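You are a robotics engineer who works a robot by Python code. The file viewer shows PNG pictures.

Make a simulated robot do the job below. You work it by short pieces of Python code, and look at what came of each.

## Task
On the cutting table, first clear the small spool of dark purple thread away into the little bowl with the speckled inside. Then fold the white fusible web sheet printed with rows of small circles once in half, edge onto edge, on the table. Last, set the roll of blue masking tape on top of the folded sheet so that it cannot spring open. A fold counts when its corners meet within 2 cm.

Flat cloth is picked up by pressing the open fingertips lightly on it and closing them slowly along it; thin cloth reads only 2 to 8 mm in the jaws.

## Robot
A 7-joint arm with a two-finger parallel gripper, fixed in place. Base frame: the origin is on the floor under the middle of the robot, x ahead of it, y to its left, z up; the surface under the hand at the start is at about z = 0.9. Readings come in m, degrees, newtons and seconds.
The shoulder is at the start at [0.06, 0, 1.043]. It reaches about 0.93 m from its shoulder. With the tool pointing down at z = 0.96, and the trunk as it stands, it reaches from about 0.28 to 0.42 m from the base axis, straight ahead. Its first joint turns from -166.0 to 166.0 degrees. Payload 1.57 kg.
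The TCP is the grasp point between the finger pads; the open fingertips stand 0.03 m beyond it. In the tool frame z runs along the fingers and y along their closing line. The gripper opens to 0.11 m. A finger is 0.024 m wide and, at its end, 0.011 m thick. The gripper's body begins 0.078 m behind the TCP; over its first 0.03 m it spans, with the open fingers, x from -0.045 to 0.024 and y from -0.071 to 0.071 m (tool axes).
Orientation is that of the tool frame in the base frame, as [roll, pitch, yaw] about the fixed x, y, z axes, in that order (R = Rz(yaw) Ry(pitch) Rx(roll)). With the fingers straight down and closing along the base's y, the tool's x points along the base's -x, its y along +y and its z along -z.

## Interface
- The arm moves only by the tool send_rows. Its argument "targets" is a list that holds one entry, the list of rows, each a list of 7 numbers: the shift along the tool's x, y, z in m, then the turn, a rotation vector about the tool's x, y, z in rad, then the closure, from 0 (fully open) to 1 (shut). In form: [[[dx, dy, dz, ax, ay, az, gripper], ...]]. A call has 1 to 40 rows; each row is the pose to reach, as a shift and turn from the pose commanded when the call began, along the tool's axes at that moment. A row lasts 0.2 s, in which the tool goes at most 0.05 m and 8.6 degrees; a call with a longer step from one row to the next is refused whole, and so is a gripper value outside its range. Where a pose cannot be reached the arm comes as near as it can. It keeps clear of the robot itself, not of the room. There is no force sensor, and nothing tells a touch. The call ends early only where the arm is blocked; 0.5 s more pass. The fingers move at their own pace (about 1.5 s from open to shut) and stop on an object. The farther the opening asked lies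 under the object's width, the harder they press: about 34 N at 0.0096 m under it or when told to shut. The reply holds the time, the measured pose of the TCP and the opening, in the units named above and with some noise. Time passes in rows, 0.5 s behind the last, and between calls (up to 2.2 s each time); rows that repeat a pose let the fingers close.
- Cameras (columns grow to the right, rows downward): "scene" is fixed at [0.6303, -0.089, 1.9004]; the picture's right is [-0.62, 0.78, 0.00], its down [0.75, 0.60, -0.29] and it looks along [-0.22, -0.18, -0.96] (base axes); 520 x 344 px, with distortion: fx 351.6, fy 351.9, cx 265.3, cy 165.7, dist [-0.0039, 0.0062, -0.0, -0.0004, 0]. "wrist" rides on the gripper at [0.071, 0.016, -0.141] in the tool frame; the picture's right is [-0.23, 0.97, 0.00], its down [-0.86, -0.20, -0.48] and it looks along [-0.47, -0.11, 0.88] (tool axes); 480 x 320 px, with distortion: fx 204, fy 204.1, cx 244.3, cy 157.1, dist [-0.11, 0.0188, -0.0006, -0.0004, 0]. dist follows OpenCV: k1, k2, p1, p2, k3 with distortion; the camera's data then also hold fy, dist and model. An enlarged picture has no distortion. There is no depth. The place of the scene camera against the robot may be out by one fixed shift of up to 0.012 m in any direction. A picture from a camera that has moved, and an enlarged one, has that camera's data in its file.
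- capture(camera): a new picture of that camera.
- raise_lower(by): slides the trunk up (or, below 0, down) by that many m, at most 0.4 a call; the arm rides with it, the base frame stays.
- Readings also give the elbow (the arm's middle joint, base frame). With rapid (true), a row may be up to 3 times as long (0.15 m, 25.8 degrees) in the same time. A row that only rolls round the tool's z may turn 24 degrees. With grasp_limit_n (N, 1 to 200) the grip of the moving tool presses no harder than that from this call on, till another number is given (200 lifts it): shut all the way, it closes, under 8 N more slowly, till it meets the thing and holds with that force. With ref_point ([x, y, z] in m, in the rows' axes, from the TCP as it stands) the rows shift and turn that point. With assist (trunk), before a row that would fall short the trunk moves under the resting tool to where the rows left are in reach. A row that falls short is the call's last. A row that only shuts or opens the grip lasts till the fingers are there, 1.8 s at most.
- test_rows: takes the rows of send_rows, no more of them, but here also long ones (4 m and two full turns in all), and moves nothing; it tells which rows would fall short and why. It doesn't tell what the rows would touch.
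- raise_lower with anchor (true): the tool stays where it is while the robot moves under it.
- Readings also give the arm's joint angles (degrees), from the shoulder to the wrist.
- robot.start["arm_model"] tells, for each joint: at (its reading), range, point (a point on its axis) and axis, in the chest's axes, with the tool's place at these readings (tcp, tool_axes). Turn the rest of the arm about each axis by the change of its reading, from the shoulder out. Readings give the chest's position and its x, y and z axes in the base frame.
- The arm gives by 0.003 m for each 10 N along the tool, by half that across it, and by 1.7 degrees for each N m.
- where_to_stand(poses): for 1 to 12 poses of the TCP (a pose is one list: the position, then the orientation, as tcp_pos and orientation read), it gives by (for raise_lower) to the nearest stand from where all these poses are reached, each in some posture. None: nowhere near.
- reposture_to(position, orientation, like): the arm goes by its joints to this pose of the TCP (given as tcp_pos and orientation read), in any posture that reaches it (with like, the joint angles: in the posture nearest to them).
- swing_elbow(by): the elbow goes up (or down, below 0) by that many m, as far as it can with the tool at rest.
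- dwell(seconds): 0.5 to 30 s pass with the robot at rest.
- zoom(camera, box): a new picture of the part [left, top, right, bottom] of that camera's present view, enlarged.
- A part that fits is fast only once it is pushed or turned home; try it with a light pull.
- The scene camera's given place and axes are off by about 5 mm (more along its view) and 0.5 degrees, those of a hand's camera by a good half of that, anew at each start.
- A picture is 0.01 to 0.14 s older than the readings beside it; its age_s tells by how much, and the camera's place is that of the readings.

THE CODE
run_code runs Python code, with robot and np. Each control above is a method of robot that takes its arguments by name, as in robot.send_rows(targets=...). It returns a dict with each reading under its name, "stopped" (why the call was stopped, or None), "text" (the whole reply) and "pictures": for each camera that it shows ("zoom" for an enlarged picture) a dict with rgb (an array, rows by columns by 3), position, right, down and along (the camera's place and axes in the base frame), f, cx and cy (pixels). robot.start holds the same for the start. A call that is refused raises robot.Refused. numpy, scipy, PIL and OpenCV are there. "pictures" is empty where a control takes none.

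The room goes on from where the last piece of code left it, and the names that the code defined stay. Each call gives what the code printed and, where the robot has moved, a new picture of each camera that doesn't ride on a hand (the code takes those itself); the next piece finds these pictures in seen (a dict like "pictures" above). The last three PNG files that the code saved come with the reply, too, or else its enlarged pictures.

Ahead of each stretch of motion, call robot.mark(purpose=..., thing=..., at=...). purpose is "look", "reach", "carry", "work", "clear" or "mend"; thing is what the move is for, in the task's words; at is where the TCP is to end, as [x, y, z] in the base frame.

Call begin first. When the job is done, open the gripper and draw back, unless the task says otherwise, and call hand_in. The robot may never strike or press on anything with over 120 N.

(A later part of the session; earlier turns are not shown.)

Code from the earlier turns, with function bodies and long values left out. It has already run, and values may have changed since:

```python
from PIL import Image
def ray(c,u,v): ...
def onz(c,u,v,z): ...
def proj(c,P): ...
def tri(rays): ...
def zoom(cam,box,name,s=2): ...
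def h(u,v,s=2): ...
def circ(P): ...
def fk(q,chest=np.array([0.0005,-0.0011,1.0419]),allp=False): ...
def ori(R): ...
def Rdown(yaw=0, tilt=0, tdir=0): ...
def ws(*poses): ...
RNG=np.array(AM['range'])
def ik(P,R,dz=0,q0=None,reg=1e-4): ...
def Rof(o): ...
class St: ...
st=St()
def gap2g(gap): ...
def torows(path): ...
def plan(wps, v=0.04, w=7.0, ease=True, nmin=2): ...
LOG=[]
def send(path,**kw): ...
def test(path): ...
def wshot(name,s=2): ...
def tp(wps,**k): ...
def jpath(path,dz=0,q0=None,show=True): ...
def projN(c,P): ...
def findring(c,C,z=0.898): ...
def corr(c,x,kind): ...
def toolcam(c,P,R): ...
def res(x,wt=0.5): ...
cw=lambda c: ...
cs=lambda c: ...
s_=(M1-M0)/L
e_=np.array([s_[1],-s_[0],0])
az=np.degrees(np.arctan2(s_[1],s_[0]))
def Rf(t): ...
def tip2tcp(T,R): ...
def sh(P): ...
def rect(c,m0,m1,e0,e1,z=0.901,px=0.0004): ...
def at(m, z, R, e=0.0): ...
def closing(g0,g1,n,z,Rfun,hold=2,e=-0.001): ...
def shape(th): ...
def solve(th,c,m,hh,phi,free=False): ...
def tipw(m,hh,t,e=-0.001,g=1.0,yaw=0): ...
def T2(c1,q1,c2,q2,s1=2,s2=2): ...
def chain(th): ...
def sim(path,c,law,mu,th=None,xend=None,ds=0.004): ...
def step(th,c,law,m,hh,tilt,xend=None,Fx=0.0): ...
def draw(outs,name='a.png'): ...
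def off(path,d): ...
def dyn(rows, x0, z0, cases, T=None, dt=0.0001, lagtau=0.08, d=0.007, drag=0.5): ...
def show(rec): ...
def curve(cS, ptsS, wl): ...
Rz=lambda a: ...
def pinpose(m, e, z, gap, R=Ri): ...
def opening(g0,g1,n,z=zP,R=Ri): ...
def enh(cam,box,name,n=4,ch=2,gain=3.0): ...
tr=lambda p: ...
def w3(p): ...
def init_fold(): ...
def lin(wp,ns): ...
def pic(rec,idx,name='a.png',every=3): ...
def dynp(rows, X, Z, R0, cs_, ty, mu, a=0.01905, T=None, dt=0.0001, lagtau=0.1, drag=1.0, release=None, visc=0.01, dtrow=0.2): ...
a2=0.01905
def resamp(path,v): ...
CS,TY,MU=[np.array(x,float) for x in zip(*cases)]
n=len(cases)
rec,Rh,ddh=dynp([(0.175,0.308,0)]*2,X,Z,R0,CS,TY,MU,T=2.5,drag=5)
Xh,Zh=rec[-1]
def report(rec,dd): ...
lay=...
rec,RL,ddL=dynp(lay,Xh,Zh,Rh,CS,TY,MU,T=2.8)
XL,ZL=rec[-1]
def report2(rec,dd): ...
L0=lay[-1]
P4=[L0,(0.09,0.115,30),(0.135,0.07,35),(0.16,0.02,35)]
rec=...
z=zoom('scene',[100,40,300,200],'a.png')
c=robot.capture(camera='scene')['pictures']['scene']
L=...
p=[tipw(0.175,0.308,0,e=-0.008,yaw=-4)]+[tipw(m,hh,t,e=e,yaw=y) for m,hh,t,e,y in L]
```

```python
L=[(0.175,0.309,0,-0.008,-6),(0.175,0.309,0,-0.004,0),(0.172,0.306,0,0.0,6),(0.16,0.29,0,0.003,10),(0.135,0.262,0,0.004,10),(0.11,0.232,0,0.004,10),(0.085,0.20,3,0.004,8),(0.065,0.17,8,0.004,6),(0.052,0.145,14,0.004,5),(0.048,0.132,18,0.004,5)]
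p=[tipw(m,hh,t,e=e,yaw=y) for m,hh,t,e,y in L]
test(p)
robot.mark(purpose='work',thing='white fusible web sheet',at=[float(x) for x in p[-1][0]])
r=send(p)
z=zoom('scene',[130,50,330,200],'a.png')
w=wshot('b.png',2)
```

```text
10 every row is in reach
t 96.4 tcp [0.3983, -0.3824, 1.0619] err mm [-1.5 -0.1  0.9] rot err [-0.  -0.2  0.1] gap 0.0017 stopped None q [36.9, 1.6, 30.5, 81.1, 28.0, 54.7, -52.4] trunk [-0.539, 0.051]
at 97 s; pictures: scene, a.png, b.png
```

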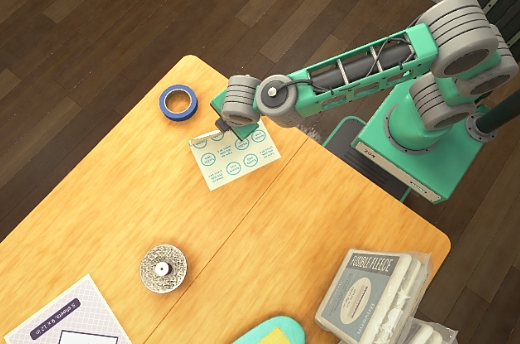

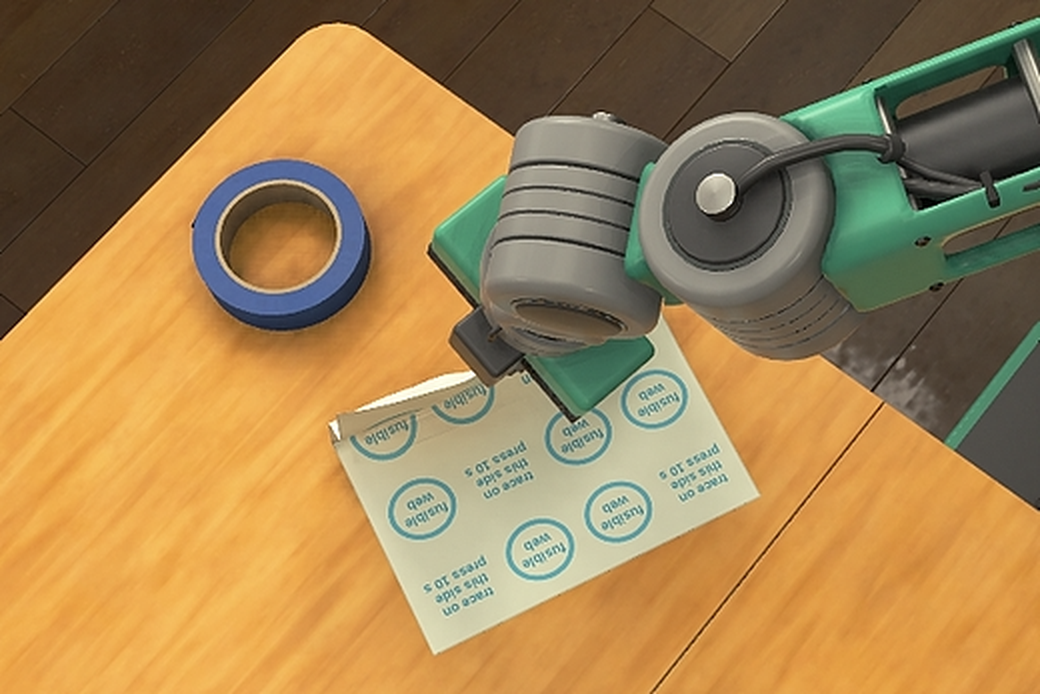

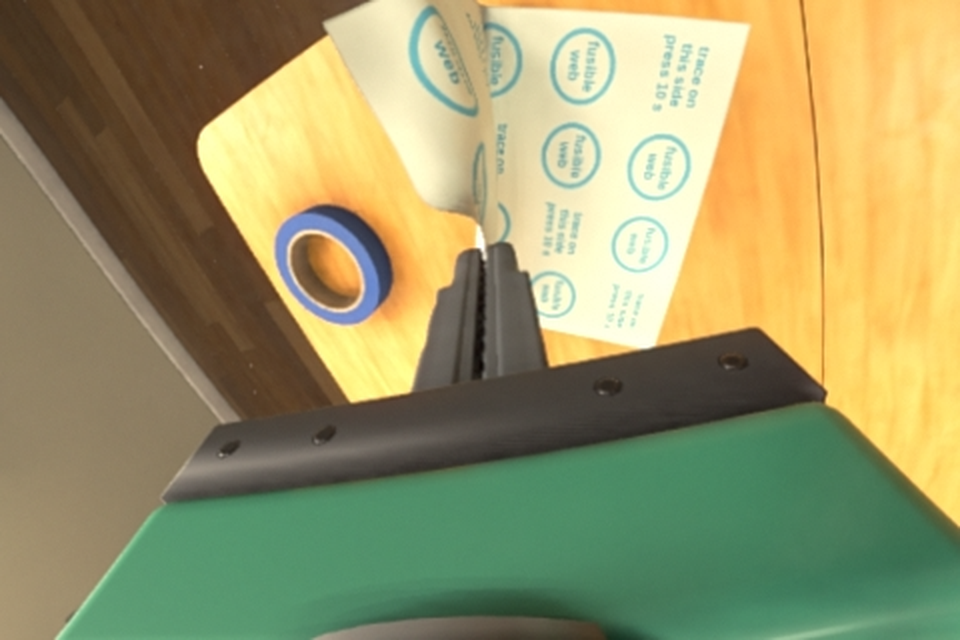

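```python
B=sh(onz(cs(z),*h(436,654),0.901));A=sh(onz(cs(z),*h(760,496),0.901));print('B',B,'A',A,np.linalg.norm(A-B),np.degrees(np.arctan2(-(B-A)[0],(B-A)[1])))
print('wrist A',sh(onz(cw(w),*h(749,24),0.901)),'B',sh(onz(cw(w),*h(655,347),0.901)))
print('far edge pt',sh(onz(cs(z),*h(335,443),0.901)),sh(onz(cs(z),*h(335,443),0.91)))
print('near edge',sh(onz(cw(w),*h(487,7),0.901)),sh(onz(cs(z),*h(665,322),0.901)))
z2=zoom('scene',[180,115,250,165],'a.png')
w2=zoom('wrist',[140,0,320,150],'b.png')
```

```text
B [0.1316 0.1371 0.901 ] A [ 0.1734 -0.0869  0.901 ] 0.22784046609734762 10.567172202924894
wrist A [ 0.172  -0.0851  0.901 ] B [0.1293 0.1341 0.901 ]
far edge pt [-0.0223  0.1086  0.901 ] [-0.0185  0.109   0.91  ]
near edge [ 0.0232 -0.1152  0.901 ] [ 0.0402 -0.1122  0.901 ]
at 97 s; pictures: a.png, b.png
```

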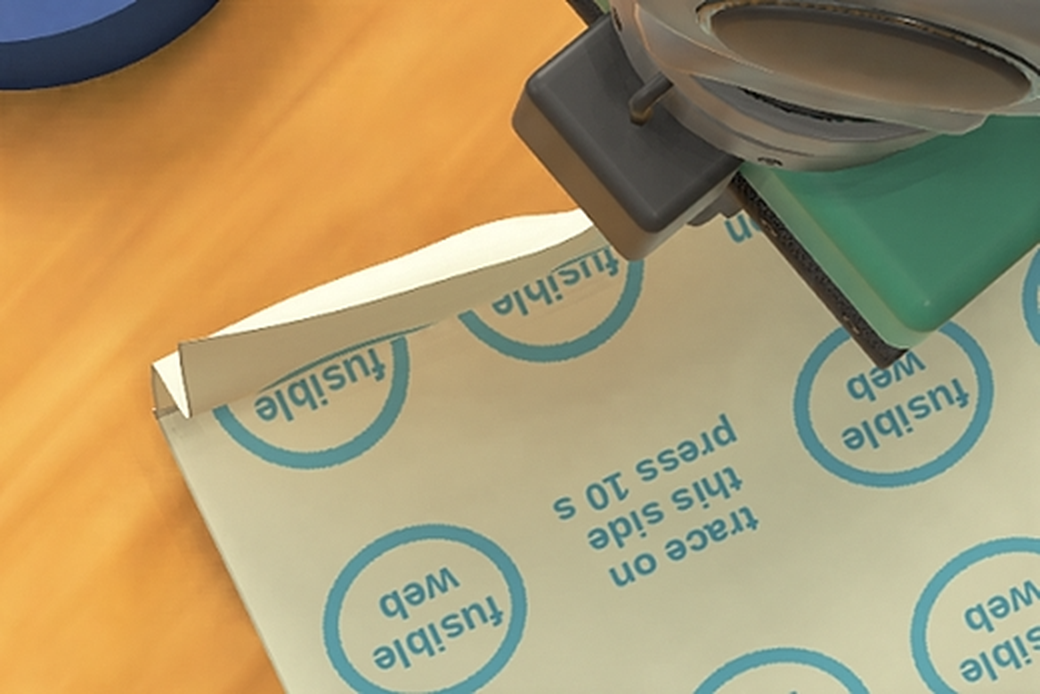

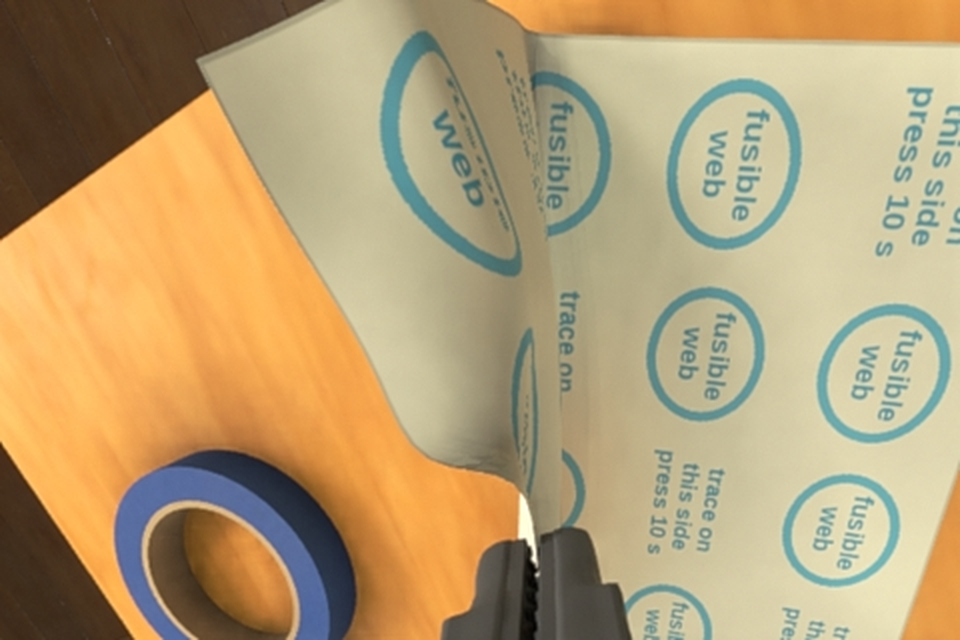

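```python
import gc
Em=(A+B)/2+np.array([-0.001,0,0]); ax=np.array([0.983,0.184]); K=Em[:2]-0.1525*ax; print(Em,K)
def tk(al,hh,t,yaw=5,g=1.0,de=0):
    q=K+al*ax+de*np.array([-ax[1],ax[0]])
    return tipw(q[0],hh,t,e=q[1],g=g,yaw=yaw)
F=[(0.055,0.125,22),(0.075,0.109,27),(0.098,0.085,32),(0.116,0.056,36),(0.126,0.032,38),(0.130,0.02,38)]
p=[tk(*x) for x in F]
test(p)
robot.mark(purpose='work',thing='white fusible web sheet',at=[float(x) for x in p[-1][0]])
r=send(p)
z=zoom('scene',[150,80,310,200],'a.png')
w=wshot('b.png',2)
```

```text
[0.1515 0.0251 0.901 ] [ 0.0016 -0.003 ]
6 every row is in reach
t 98.4 tcp [0.4402, -0.3003, 0.9448] err mm [ 2.6 -1.8  0.7] rot err [-0.2  0.1  0.2] gap 0.0017 stopped None q [13.2, 7.4, 41.5, 87.8, 45.7, 30.4, -32.8] trunk [-0.539, 0.051]
at 99 s; pictures: scene, a.png, b.png
```

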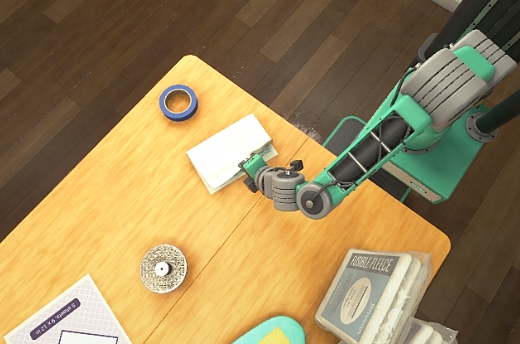

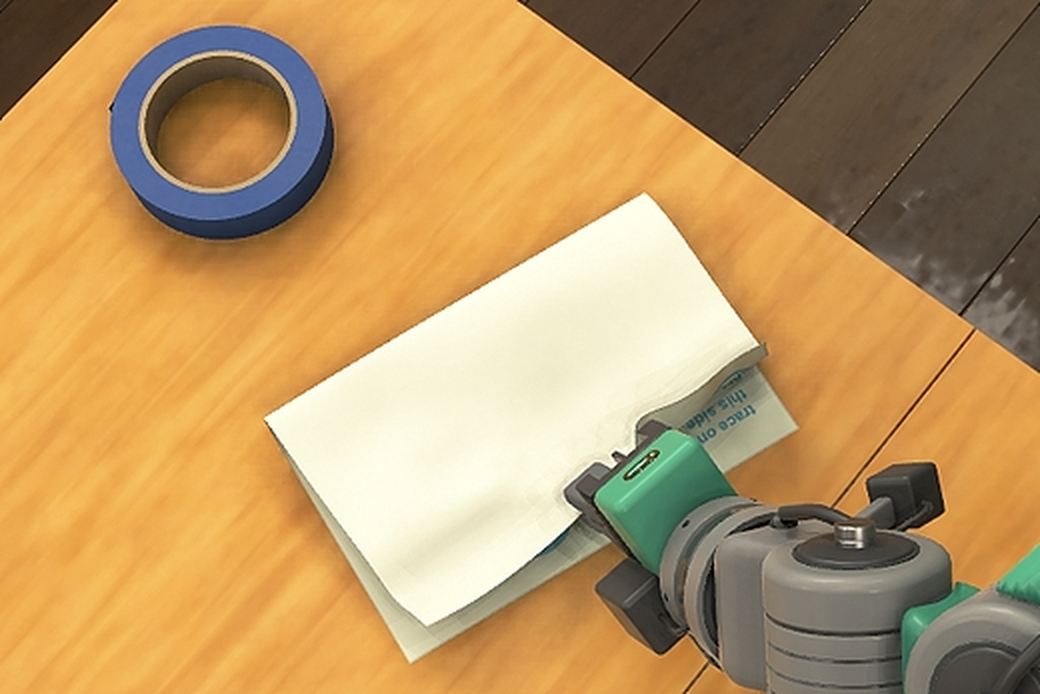

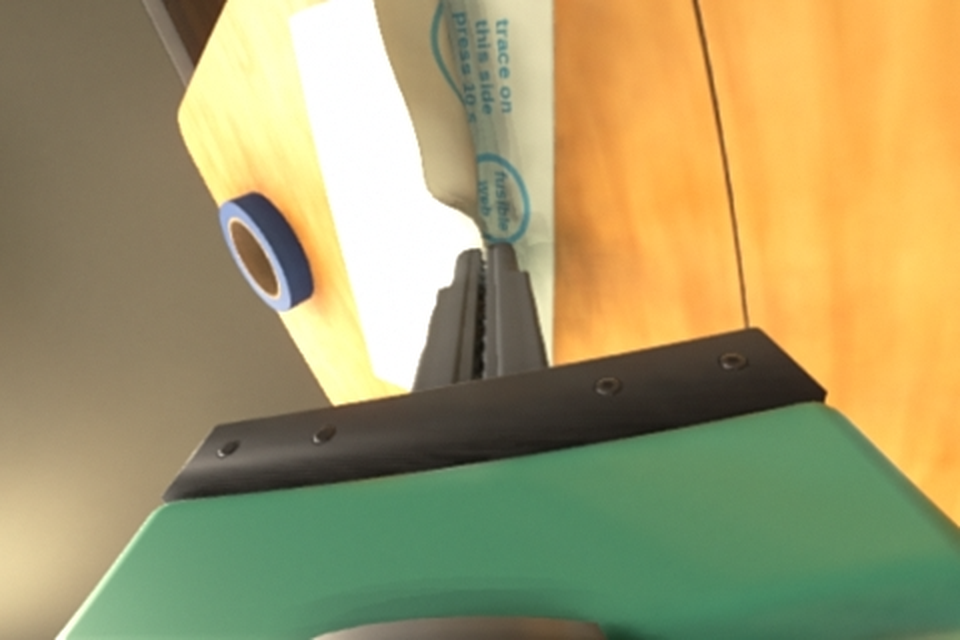

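```python
B=sh(onz(cs(z),*h(410,662),0.901));A=sh(onz(cs(z),*h(798,427),0.901));print('B',B,'A',A,np.linalg.norm(A-B),np.degrees(np.arctan2(-(B-A)[0],(B-A)[1])))
d=(B-A)[:2]/np.linalg.norm((B-A)[:2]);nrm=np.array([d[1],-d[0]])
def ab(p): q=np.array(p)[:2]-(A+B)[:2]/2; return np.round([q@nrm,q@d,p[2]-0.901],4)
for n,q,zs in [('fold far',(265,420),(0.901,0.91,0.92)),('fold near',(644,193),(0.901,0.91,0.92)),('C',(427,626),(0.905,0.915,0.925,0.935)),('D',(765,343),(0.94,0.95,0.96))]:
    print(n,[ab(sh(onz(cs(z),*h(*q),zz))) for zz in zs])
print('fold near tri',T2(z,(644,193),w,(290,17)))
z2=zoom('scene',[180,140,240,200],'a.png')
z3=zoom('scene',[235,105,295,165],'b.png')
w2=zoom('wrist',[130,0,310,200],'c.png')
```

```text
B [0.1375 0.1442 0.901 ] A [ 0.1581 -0.0844  0.901 ] 0.22955793926766102 5.162669866707185
fold far [array([-0.1498,  0.1145, -0.    ]), array([-0.1461,  0.1143,  0.009 ]), array([-0.142 ,  0.1142,  0.019 ])]
fold near [array([-0.1539, -0.1171,  0.    ]), array([-0.1501, -0.1151,  0.009 ]), array([-0.146 , -0.1129,  0.019 ])]
C [array([-0.0102,  0.0985,  0.004 ]), array([-0.0075,  0.0985,  0.014 ]), array([-0.0048,  0.0985,  0.024 ]), array([-0.0021,  0.0985,  0.034 ])]
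D [array([-0.0357, -0.1166,  0.039 ]), array([-0.0327, -0.1144,  0.049 ]), array([-0.0296, -0.1121,  0.059 ])]
fold near tri (array([ 0.0076, -0.1009,  0.9075]), np.float64(0.0019))
at 99 s; pictures: a.png, b.png, c.png
```

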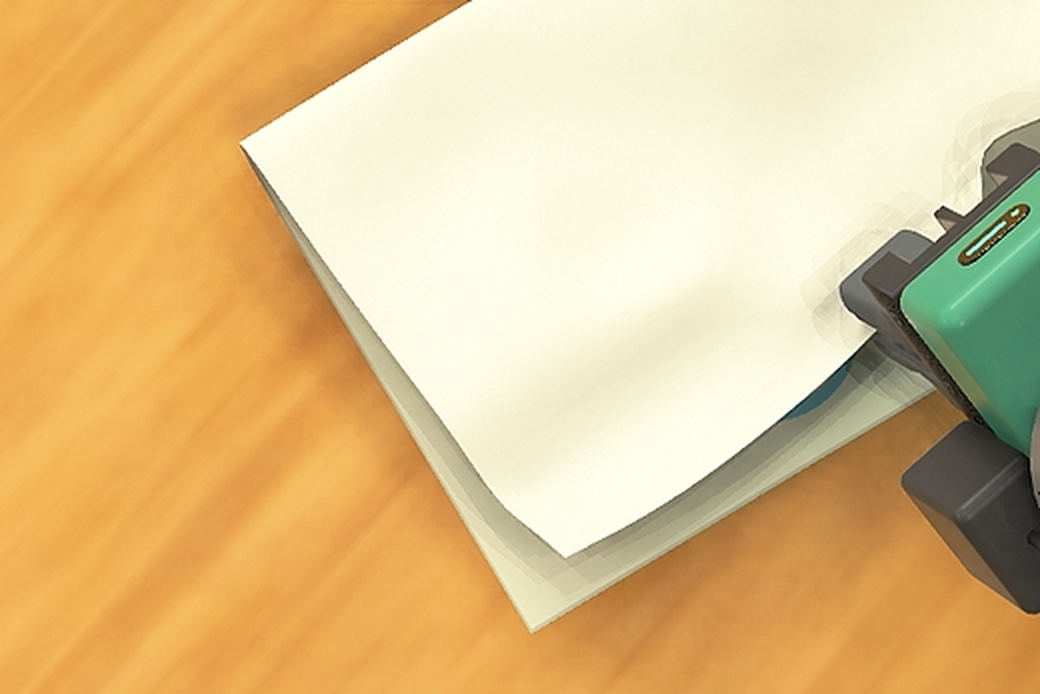

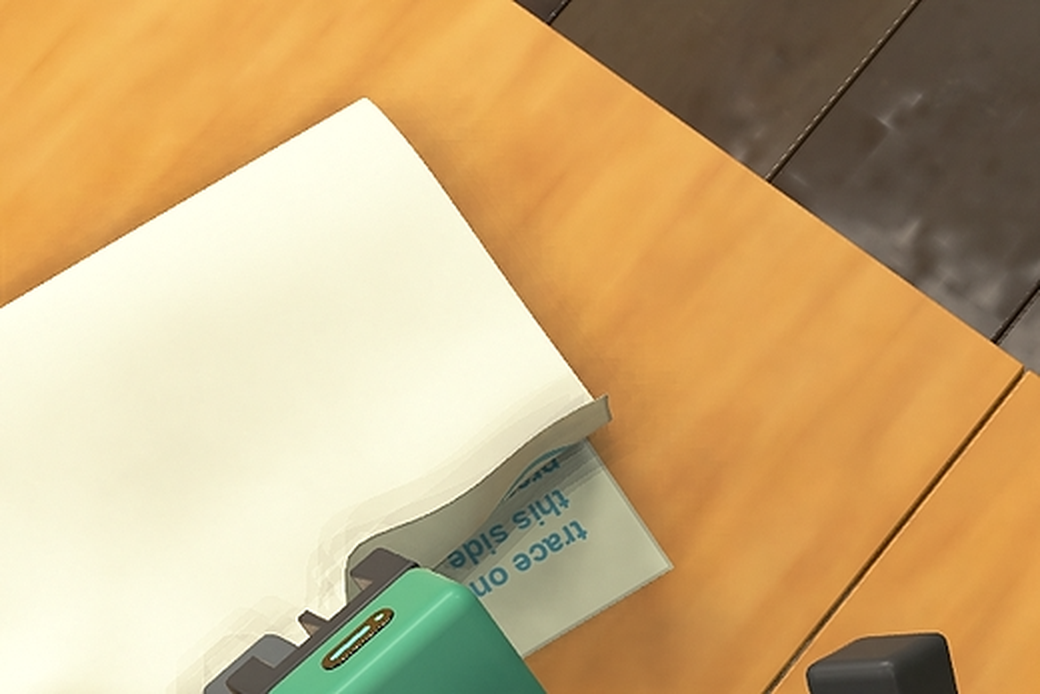

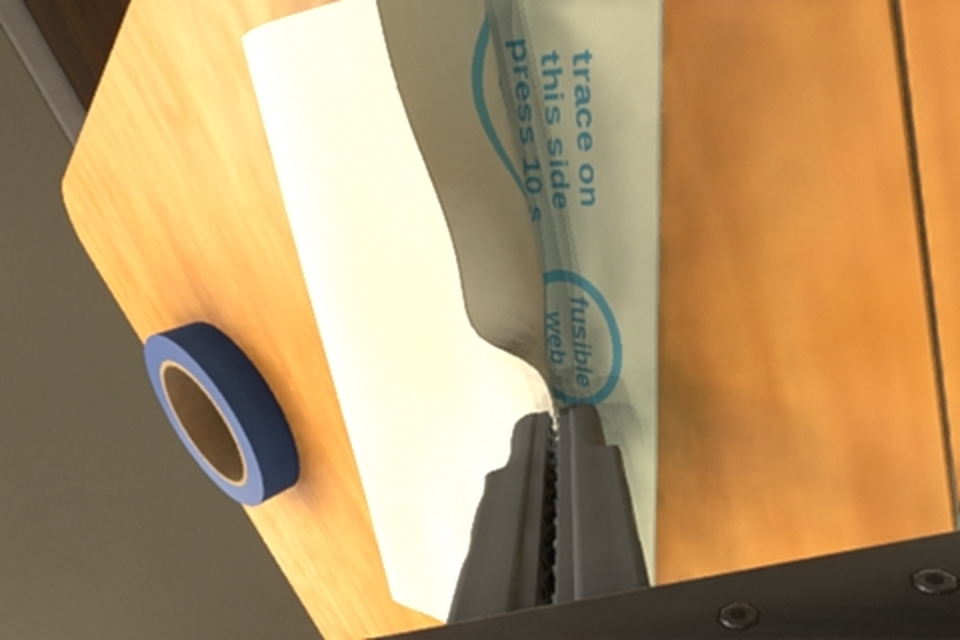

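```python
P0,R0=st.P.copy(),st.R.copy()
zf=R0[:,2]
g=gap2g(0.022)
p=[(P0+np.array([0,0,0.001]),R0,g),(P0+np.array([0,0,0.001]),R0,g)]
p+=[(P0-zf*d+np.array([0,0,0.001]),R0,g) for d in (0.006,0.02,0.04)]
Pe,Re,_=tipw(0.165,0.095,20,e=0.0,yaw=0)
sv=(st.P,st.R,st.g)
st.P,st.R,st.g=p[-1]
p2=plan([(Pe,Re,gap2g(0.04))],v=0.03,w=6,ease=False,nmin=3)
st.P,st.R,st.g=sv
p+=p2
test(p)
robot.mark(purpose='clear',thing='white fusible web sheet',at=[float(x) for x in p[-1][0]])
r=send(p)
z=zoom('scene',[170,95,300,205],'a.png')
w=wshot('b.png',2)
```

```text
9 every row is in reach
t 101.5 tcp [0.4254, -0.2665, 1.023] err mm [-0.2  0.6 -0.7] rot err [-0.2  0.   0.1] gap 0.0397 stopped None q [19.8, -4.3, 35.0, 90.3, 33.9, 51.8, -33.9] trunk [-0.539, 0.051]
at 102 s; pictures: scene, a.png, b.png
```

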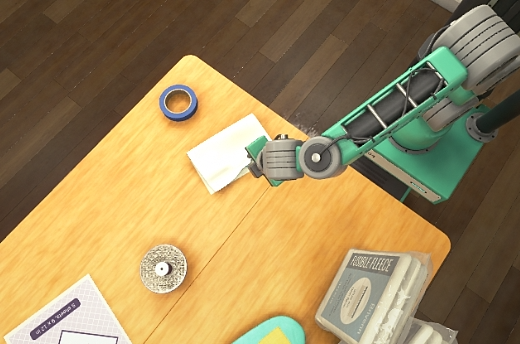

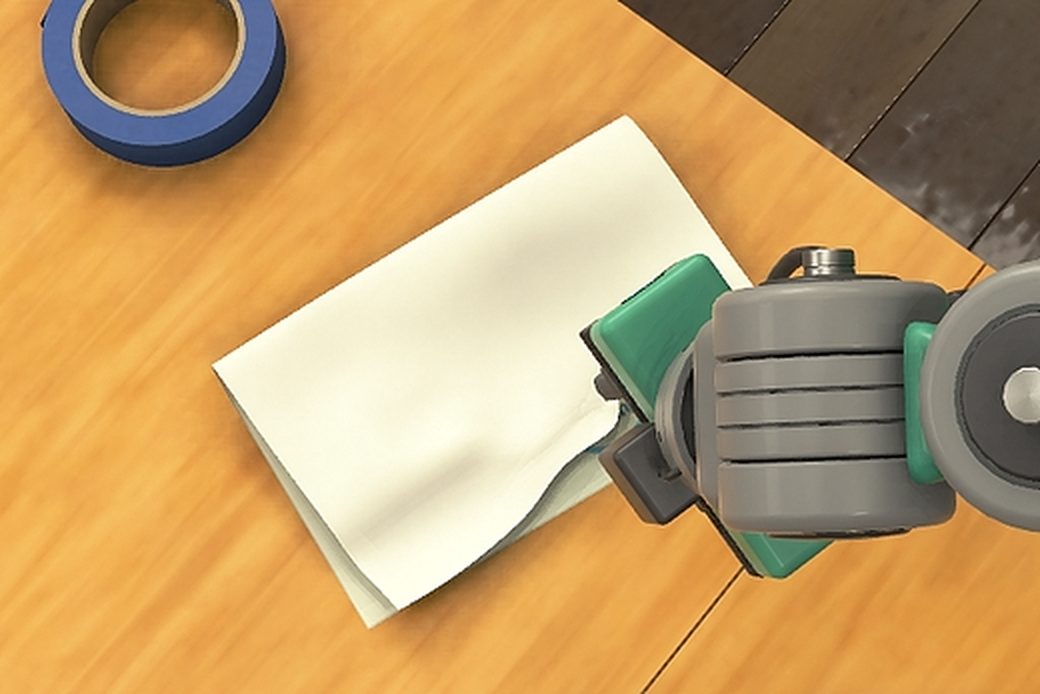

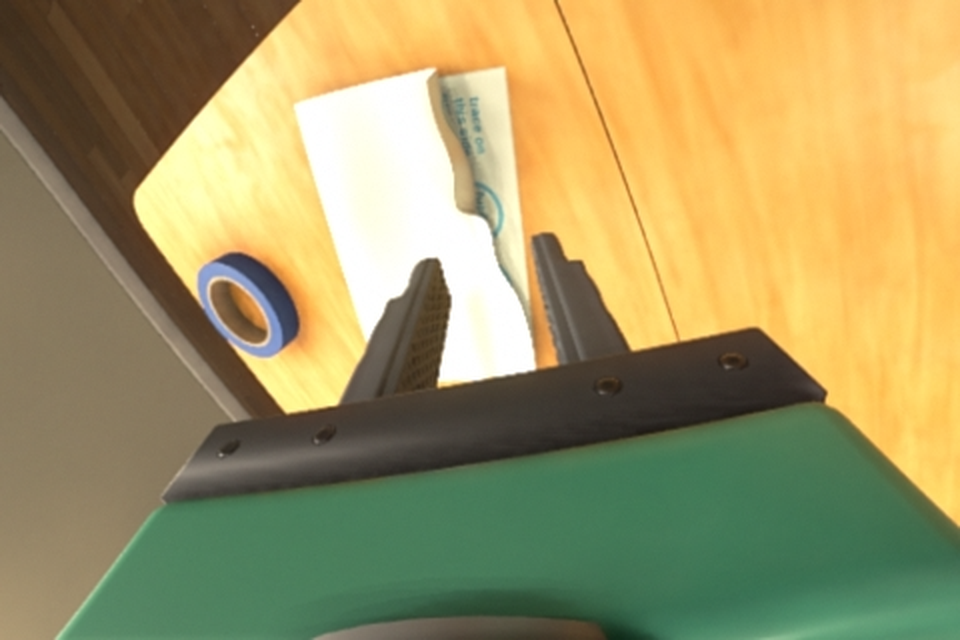

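```python
w2=zoom('wrist',[170,20,290,140],'a.png')
z2=zoom('scene',[195,150,255,200],'b.png')
w3_=zoom('wrist',[190,110,290,200],'c.png')
B=sh(onz(cs(z),*h(369,628),0.901));A=sh(onz(cw(w),*h(505,67),0.901));print(A,B,np.linalg.norm(A-B))
d=(B-A)[:2]/np.linalg.norm((B-A)[:2]);nrm=np.array([d[1],-d[0]]);print(np.degrees(np.arctan2(-d[0],d[1])))
for n,c_,q,zs in [('fold far',cs(z),(213,365),(0.901,0.91)),('fold near',cs(z),(627,115),(0.901,0.91)),('C',cs(z),(399,611),(0.905,0.915,0.925)),('D',cw(w),(434,68),(0.92,0.93,0.94,0.95,0.96))]:
    print(n,[ab(sh(onz(c_,*h(*q),zz))) for zz in zs])
print(ab(sh(cw(w)['position'])))
```

```text
[ 0.1608 -0.0847  0.901 ] [0.1377 0.1441 0.901 ] 0.2299742877387497
5.764974959255106
fold far [array([-0.1488,  0.1156,  0.    ]), array([-0.1451,  0.1154,  0.009 ])]
fold near [array([-0.1562, -0.1167,  0.    ]), array([-0.1524, -0.1147,  0.009 ])]
C [array([0.0013, 0.0995, 0.004 ]), array([0.004 , 0.0994, 0.014 ]), array([0.0066, 0.0994, 0.024 ])]
D [array([-0.0347, -0.1198,  0.019 ]), array([-0.0296, -0.1193,  0.029 ]), array([-0.0246, -0.1187,  0.039 ]), array([-0.0195, -0.1182,  0.049 ]), array([-0.0144, -0.1177,  0.059 ])]
[ 0.0816 -0.1075  0.2483]
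at 102 s; pictures: a.png, b.png, c.png
```

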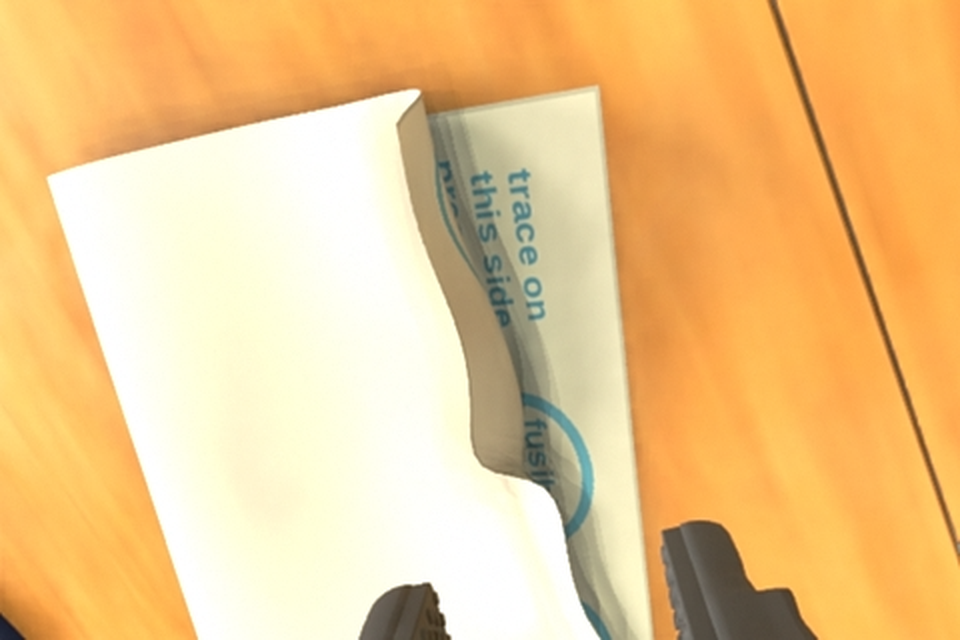

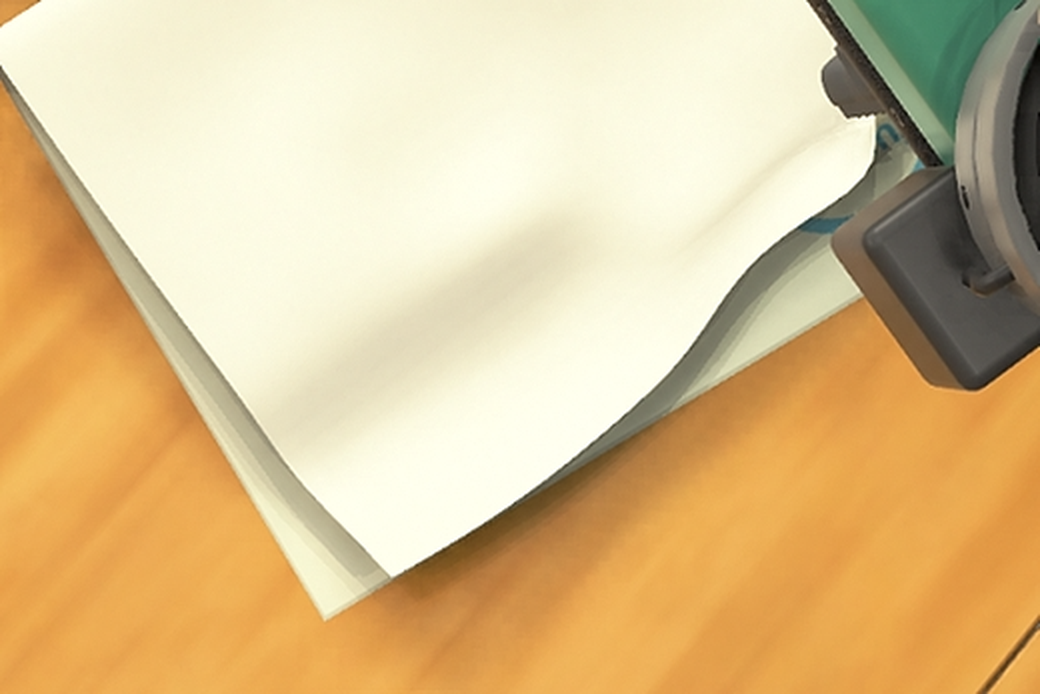

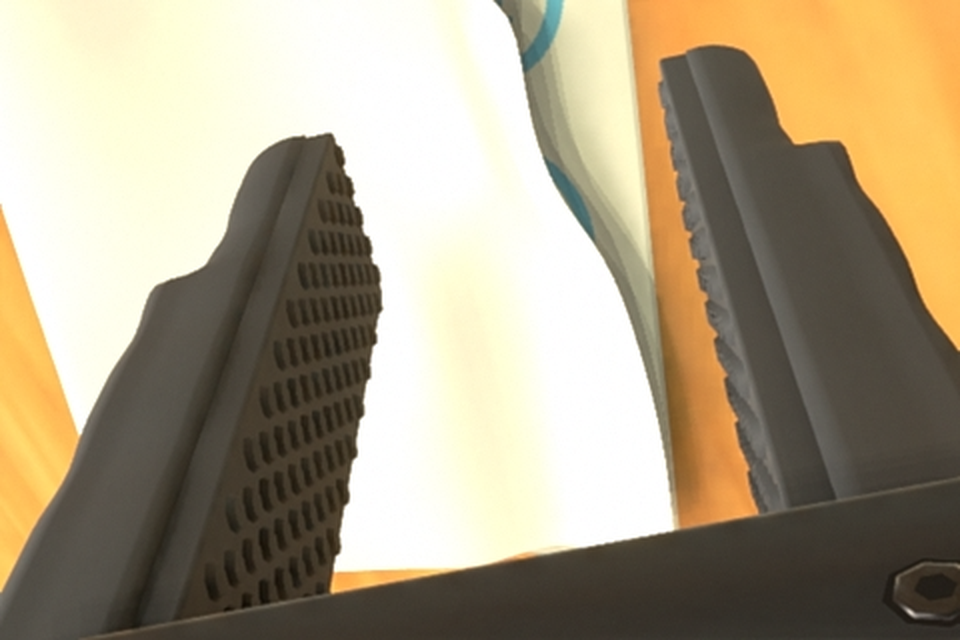

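```python
for n,q in [('A',(598,87)),('D',(398,124)),('mid',(421,92)),('base',(430,125)),('fold',(48,177)),('e1',(422,247)),('e2',(455,320)),('e3',(471,400)),('e4',(478,458)),('e5',(530,478)),('e6',(555,505)),('e7',(570,560)),('b1',(445,220)),('b2',(490,310)),('b3',(520,390)),('b4',(528,470))]:
    print(n,[ab(sh(onz(cw(w2),*h(*q),zz))) for zz in (0.901,0.911,0.926,0.941,0.956)])
im=w2['rgb'].astype(float); 
crop=Image.fromarray(np.clip((im-120)*255/135,0,255).astype(np.uint8)).crop((150,20,330,140)).resize((1080,720),Image.BICUBIC);crop.save('a.png')
im=z2['rgb'].astype(float).mean(2); lo,hi=215,255
Image.fromarray(np.clip((im-lo)/(hi-lo)*255,0,255).astype(np.uint8)).resize((1040,694),Image.BICUBIC).save('b.png')
```

```text
A [array([-0.    , -0.1148,  0.    ]), array([ 0.0033, -0.1145,  0.01  ]), array([ 0.0082, -0.1141,  0.025 ]), array([ 0.0131, -0.1136,  0.04  ]), array([ 0.0181, -0.1132,  0.055 ])]
D [array([-0.0503, -0.1143,  0.    ]), array([-0.045, -0.114,  0.01 ]), array([-0.037 , -0.1136,  0.025 ]), array([-0.029 , -0.1132,  0.04  ]), array([-0.0211, -0.1128,  0.055 ])]
mid [array([-0.0428, -0.1197,  0.    ]), array([-0.0378, -0.1193,  0.01  ]), array([-0.0303, -0.1185,  0.025 ]), array([-0.0228, -0.1178,  0.04  ]), array([-0.0153, -0.117 ,  0.055 ])]
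base [array([-0.042, -0.113,  0.   ]), array([-0.037 , -0.1128,  0.01  ]), array([-0.0295, -0.1124,  0.025 ]), array([-0.0221, -0.1121,  0.04  ]), array([-0.0146, -0.1118,  0.055 ])]
fold [array([-0.1607, -0.1159,  0.    ]), array([-0.151 , -0.1156,  0.01  ]), array([-0.1363, -0.115 ,  0.025 ]), array([-0.1217, -0.1145,  0.04  ]), array([-0.1071, -0.114 ,  0.055 ])]
e1 [array([-0.0499, -0.0876,  0.    ]), array([-0.0446, -0.0884,  0.01  ]), array([-0.0367, -0.0896,  0.025 ]), array([-0.0288, -0.0908,  0.04  ]), array([-0.0208, -0.092 ,  0.055 ])]
e2 [array([-0.0444, -0.0698,  0.    ]), array([-0.0393, -0.0714,  0.01  ]), array([-0.0317, -0.0736,  0.025 ]), array([-0.0241, -0.0759,  0.04  ]), array([-0.0165, -0.0782,  0.055 ])]
e3 [array([-0.0438, -0.0496,  0.    ]), array([-0.0387, -0.0519,  0.01  ]), array([-0.0312, -0.0554,  0.025 ]), array([-0.0236, -0.0589,  0.04  ]), array([-0.016 , -0.0624,  0.055 ])]
e4 [array([-0.0447, -0.034 ,  0.    ]), array([-0.0396, -0.0369,  0.01  ]), array([-0.032 , -0.0414,  0.025 ]), array([-0.0244, -0.0458,  0.04  ]), array([-0.0167, -0.0502,  0.055 ])]
e5 [array([-0.0301, -0.028 ,  0.    ]), array([-0.0256, -0.0312,  0.01  ]), array([-0.0189, -0.036 ,  0.025 ]), array([-0.0121, -0.0408,  0.04  ]), array([-0.0054, -0.0456,  0.055 ])]
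e6 [array([-0.0239, -0.0203,  0.    ]), array([-0.0197, -0.0238,  0.01  ]), array([-0.0133, -0.0291,  0.025 ]), array([-0.0069, -0.0343,  0.04  ]), array([-0.0005, -0.0396,  0.055 ])]
e7 [array([-0.0217, -0.0042,  0.    ]), array([-0.0176, -0.0084,  0.01  ]), array([-0.0113, -0.0146,  0.025 ]), array([-0.0051, -0.0209,  0.04  ]), array([ 0.0012, -0.0271,  0.055 ])]
b1 [array([-0.0423, -0.0929,  0.    ]), array([-0.0373, -0.0935,  0.01  ]), array([-0.0299, -0.0943,  0.025 ]), array([-0.0224, -0.0952,  0.04  ]), array([-0.0149, -0.0961,  0.055 ])]
b2 [array([-0.0341, -0.0715,  0.    ]), array([-0.0295, -0.0729,  0.01  ]), array([-0.0225, -0.0751,  0.025 ]), array([-0.0155, -0.0773,  0.04  ]), array([-0.0085, -0.0794,  0.055 ])]
b3 [array([-0.0292, -0.0514,  0.    ]), array([-0.0247, -0.0537,  0.01  ]), array([-0.018 , -0.0571,  0.025 ]), array([-0.0113, -0.0605,  0.04  ]), array([-0.0047, -0.0639,  0.055 ])]
b4 [array([-0.0304, -0.0302,  0.    ]), array([-0.0259, -0.0334,  0.01  ]), array([-0.0191, -0.038 ,  0.025 ]), array([-0.0123, -0.0427,  0.04  ]), array([-0.0056, -0.0473,  0.055 ])]
at 102 s; pictures: a.png, b.png
```

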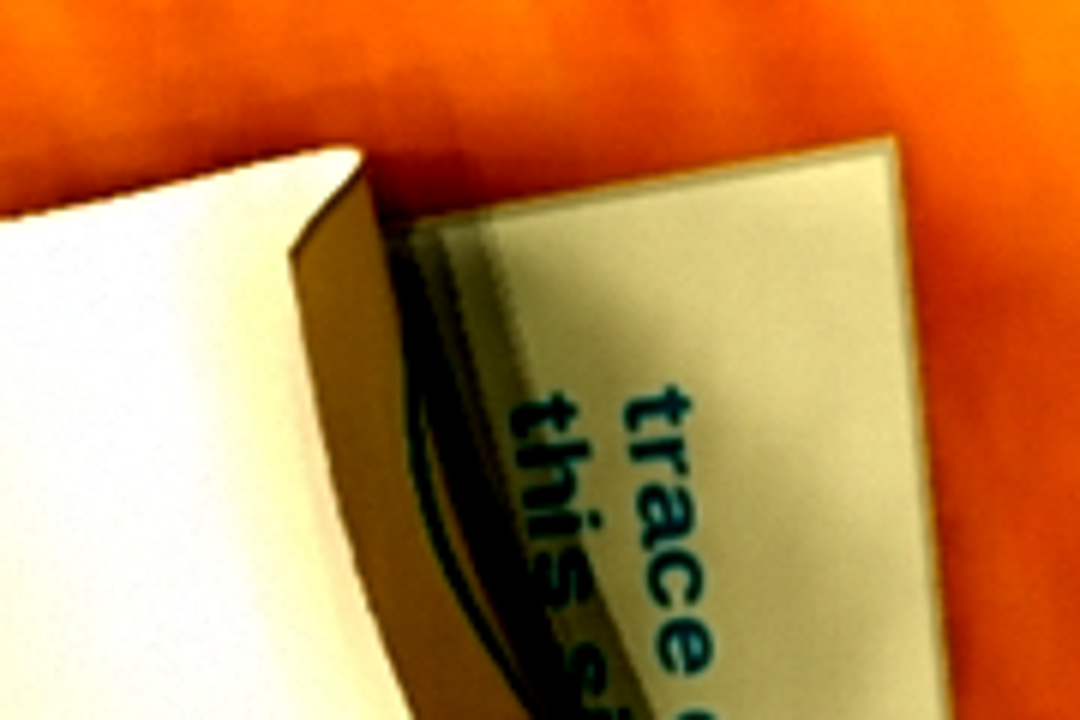

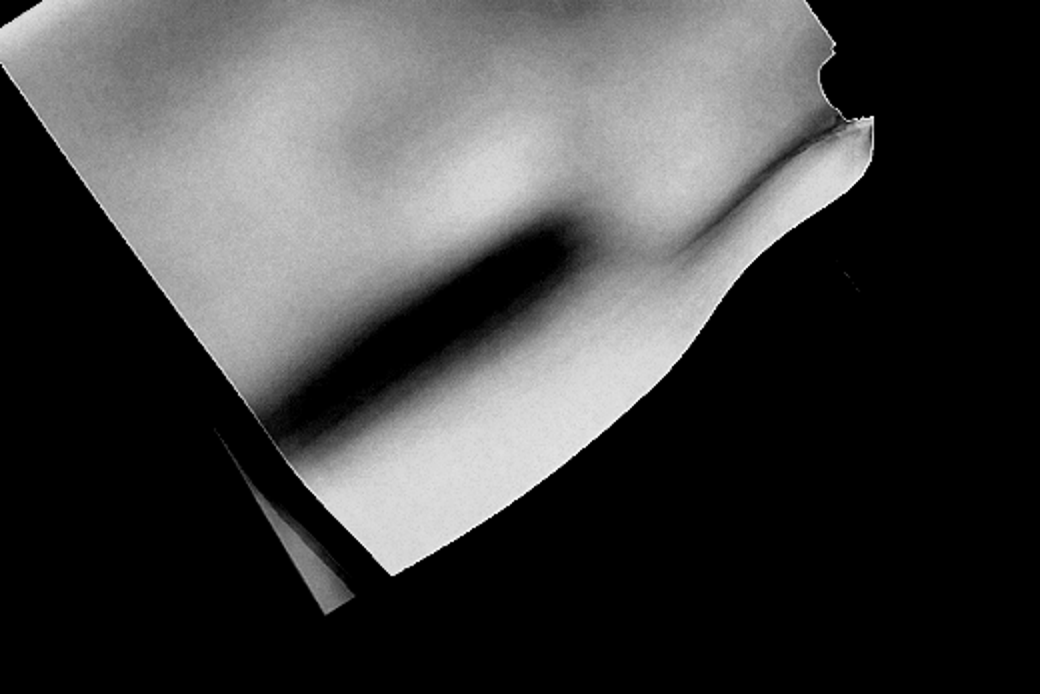

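```python
zt2=zoom('scene',[148,78,208,128],'a.png')
wt=zoom('wrist',[85,115,175,190],'b.png')
print(zt2['rgb'].shape, wt['rgb'].shape)
Amid=(A+B)[:2]/2
def abw(a,b,hh=0): q=Amid+a*nrm+b*d; return w3((q[0],q[1],0.901+hh))
nW=abw(1,0)-abw(0,0); dW=abw(0,1)-abw(0,0); print(nW,dW,abw(-0.054,-0.056))
```

```text
(347, 520, 3) (320, 480, 3)
[0.3408 0.9401 0.    ] [ 0.9401 -0.3408  0.    ] [ 0.3771 -0.3312  0.901 ]
at 102 s; pictures: a.png, b.png
```

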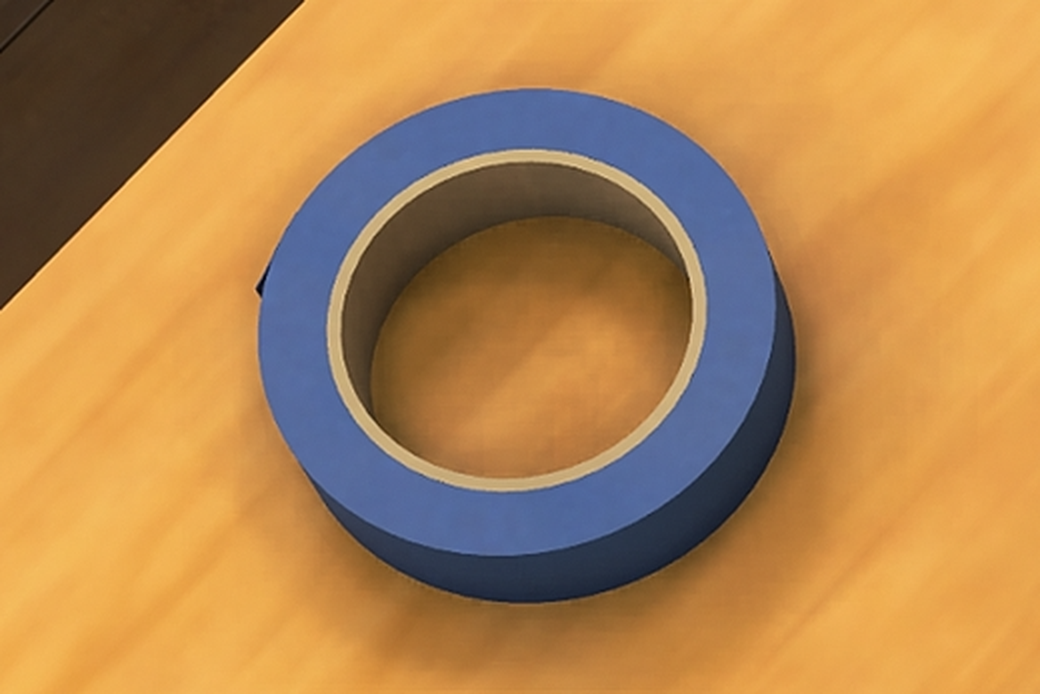

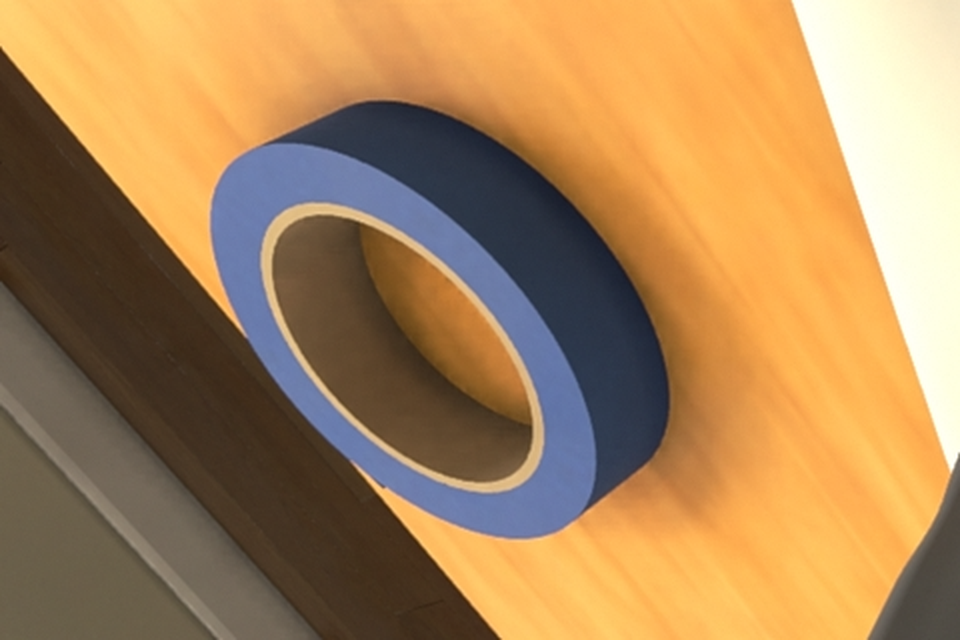

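```python
So=[(530,88),(660,118),(745,200),(776,310),(740,432),(640,522),(500,555),(370,525),(285,440),(258,340),(290,220),(390,125)]
Si=[(530,162),(640,205),(693,305),(640,425),(505,479),(390,430),(342,330),(400,215)]
Sb=[(795,360),(760,470),(660,568),(520,603),(400,573)]
Wo=[(280,143),(370,168),(470,240),(560,350),(597,470),(520,539),(430,515),(330,440),(250,340),(210,220)]
Wb=[(390,100),(480,130),(580,215),(650,320),(670,400)]
for zz in (0.922,0.925,0.928):
    print(zz,circ([onz(cs(zt2),*h(*q),zz) for q in So]),circ([onz(cs(zt2),*h(*q),zz) for q in Si]),circ([onz(cw(wt),*h(*q),zz) for q in Wo]))
print(circ([onz(cs(zt2),*h(*q),0.9) for q in Sb]),circ([onz(cw(wt),*h(*q),0.9) for q in Wb]))
Tc=np.array([0.401,-0.600])
def tryrows(path): print(robot.test_rows(targets=[torows(path)])['text'])
for ya in (-6,10,25):
    R=Rz(ya)@Rf(0) if Rz(0).shape==(3,3) else None
    u=R[:,1]*np.sign(R[1,1]); 
    G=np.r_[Tc+0.0475*u[:2],0.937]
    print(ya,G,np.hypot(*G[:2]))
    tryrows([(G+[0,0,0.07],R,0.6),(G,R,0.6),(G+[0,0,0.07],R,0.6)])
```

```text
0.922 (array([ 0.4007, -0.6024]), np.float64(0.05671883514609481), np.float64(0.00028864206780851844)) (array([ 0.4006, -0.6021]), np.float64(0.03794979904663049), np.float64(0.0004495927540950446)) (array([ 0.3995, -0.6059]), np.float64(0.05707376447875521), np.float64(0.0004803476806778001))
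0.925 (array([ 0.4014, -0.6008]), np.float64(0.05654334875373092), np.float64(0.0002877490178184904)) (array([ 0.4013, -0.6005]), np.float64(0.03783238349484578), np.float64(0.00044820172745914475)) (array([ 0.3992, -0.6003]), np.float64(0.056320557438898904), np.float64(0.00047400849387331187))
0.928 (array([ 0.4021, -0.5992]), np.float64(0.05636786236137912), np.float64(0.0002868559678284606)) (array([ 0.402 , -0.5989]), np.float64(0.037714967943058564), np.float64(0.0004468107008232367)) (array([ 0.3988, -0.5948]), np.float64(0.05556735039904004), np.float64(0.0004676693070688263))
(array([ 0.4015, -0.6019]), np.float64(0.056812604930282416), np.float64(0.00021585642470974453)) (array([ 0.3992, -0.6013]), np.float64(0.05736848117655882), np.float64(0.00022195527205735754))
-6 [ 0.4174 -0.5554  0.937 ] 0.6947516586448417
every row is in reach
10 [ 0.4044 -0.5526  0.937 ] 0.6848152146492211
every row is in reach
25 [ 0.3921 -0.5533  0.937 ] 0.6781670498575344
every row is in reach
at 102 s; pictures: scene
```

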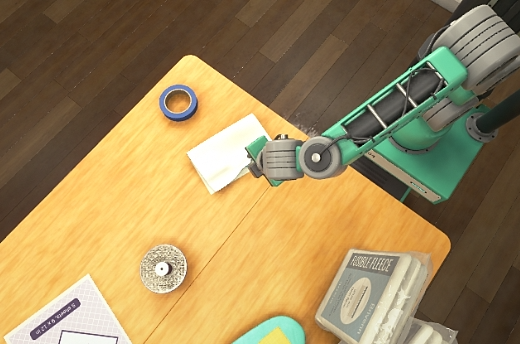

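```python
Tc=np.array([0.400,-0.6006]); YA=-6; Rg=Rz(YA)@Rf(0); print(Rg)
u=Rg[:,1]*np.sign(Rg[1,1]); G=np.r_[Tc+0.0472*u[:2],0.9355]
def ringpose(a,b,hh,th,g=1.0):
    R=Rz(YA)@Rf(-th); rear=abw(a,b,hh)
    yv=R[:,1]*np.sign(Rg[1,1])
    return (rear+yv*(0.0565+0.0472)-R[:,2]*0.0355,R,g)
pl=[ringpose(-0.14,-0.056,0.04,14),ringpose(-0.118,-0.056,0.008,24),ringpose(-0.112,-0.056,0.003,10),ringpose(-0.11,-0.056,0.001,0)]
for P,R,g in pl: print(P,sh(P),R[:,2])
tryrows([(G+[0,0,0.06],Rg,0.6),(G,Rg,0.6),(G+[0,0,0.04],Rg,1)]+pl)
```

```text
[[-0.9387  0.3447  0.    ]
 [ 0.3447  0.9387  0.    ]
 [ 0.      0.     -1.    ]]
[ 0.3795 -0.3257  1.0005] [ 0.1072 -0.0304  1.0005] [ 0.0834  0.2271 -0.9703]
[ 0.3829 -0.316   0.9836] [ 0.1174 -0.0294  0.9836] [ 0.1402  0.3818 -0.9135]
[ 0.3904 -0.2956  0.957 ] [ 0.1389 -0.0272  0.957 ] [ 0.0599  0.163  -0.9848]
[ 0.3937 -0.2865  0.9375] [ 0.1486 -0.0262  0.9375] [ 0.  0. -1.]
every row is in reach
at 102 s; pictures: scene
```

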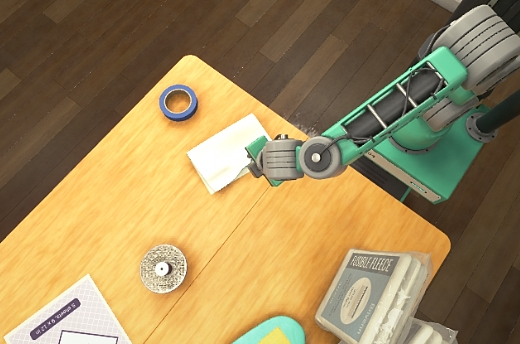

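```python
q0=LOG[-1]['joint angles']
o=jpath([(G+[0,0,0.06],Rg,0.6),(G,Rg,0.6),(G+[0,0,0.04],Rg,1)]+pl,dz=0.09,q0=q0)
print(LOG[-1].keys()); print(RNG)
```

```text
[ 0.416 -0.556  0.996] [ 57.  57.   6.  35.   0.  82. -37.] 0.0002
[ 0.416 -0.556  0.936] [ 57.  59.   9.  37.  -0.  75. -37.] 0.0
[ 0.416 -0.556  0.976] [ 57.  57.   7.  36.  -0.  79. -37.] 0.0
[ 0.379 -0.326  1.001] [ 56.  15.  16.  90. -27.  64. -12.] 0.0
[ 0.383 -0.316  0.984] [ 61.  24.  14.  87. -45.  64.  -1.] 0.0
[ 0.39  -0.296  0.957] [ 49.  14.  18.  98. -15.  55. -17.] 0.0
[ 0.394 -0.287  0.938] [ 41.  11.  20. 102.  -0.  48. -20.] 0.0
dict_keys(['stopped', 'text', 'clock', 'tcp_pos', 'orientation', 'finger_gap', 'joint angles', 'elbow', "joints allow a turn about the tool's z of", 'trunk travel left (down, up)', 'chest position', 'chest axes', 'pictures'])
[[-164.  164.]
 [ -84.  118.]
 [ -26.   95.]
 [   2.  147.]
 [ -84.   84.]
 [-115.  115.]
 [-172.  172.]]
at 102 s; pictures: none, as the robot has not moved
```

```python
g=gap2g(0.046)
p=plan([(np.array([0.418,-0.47,1.015]),Rz(-5)@Rf(4),g),(G+[0,0.003,0.045],Rg,g),(G,Rg,g)],v=0.042,w=6)
test(p)
robot.mark(purpose='reach',thing='roll of blue masking tape',at=[float(x) for x in G])
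r=send(p)
w=wshot('b.png',2)
z=zoom('scene',[150,60,310,200],'a.png')
```

```text
11 every row is in reach
t 104.2 tcp [0.4163, -0.5544, 0.9371] err mm [0.  1.9 1.6] rot err [ 0.1 -0.1  0.1] gap 0.0457 stopped None q [57.3, 57.2, 13.6, 33.2, -0.3, 76.1, -37.0] trunk [-0.539, 0.051]
at 104 s; pictures: scene, b.png, a.png
```

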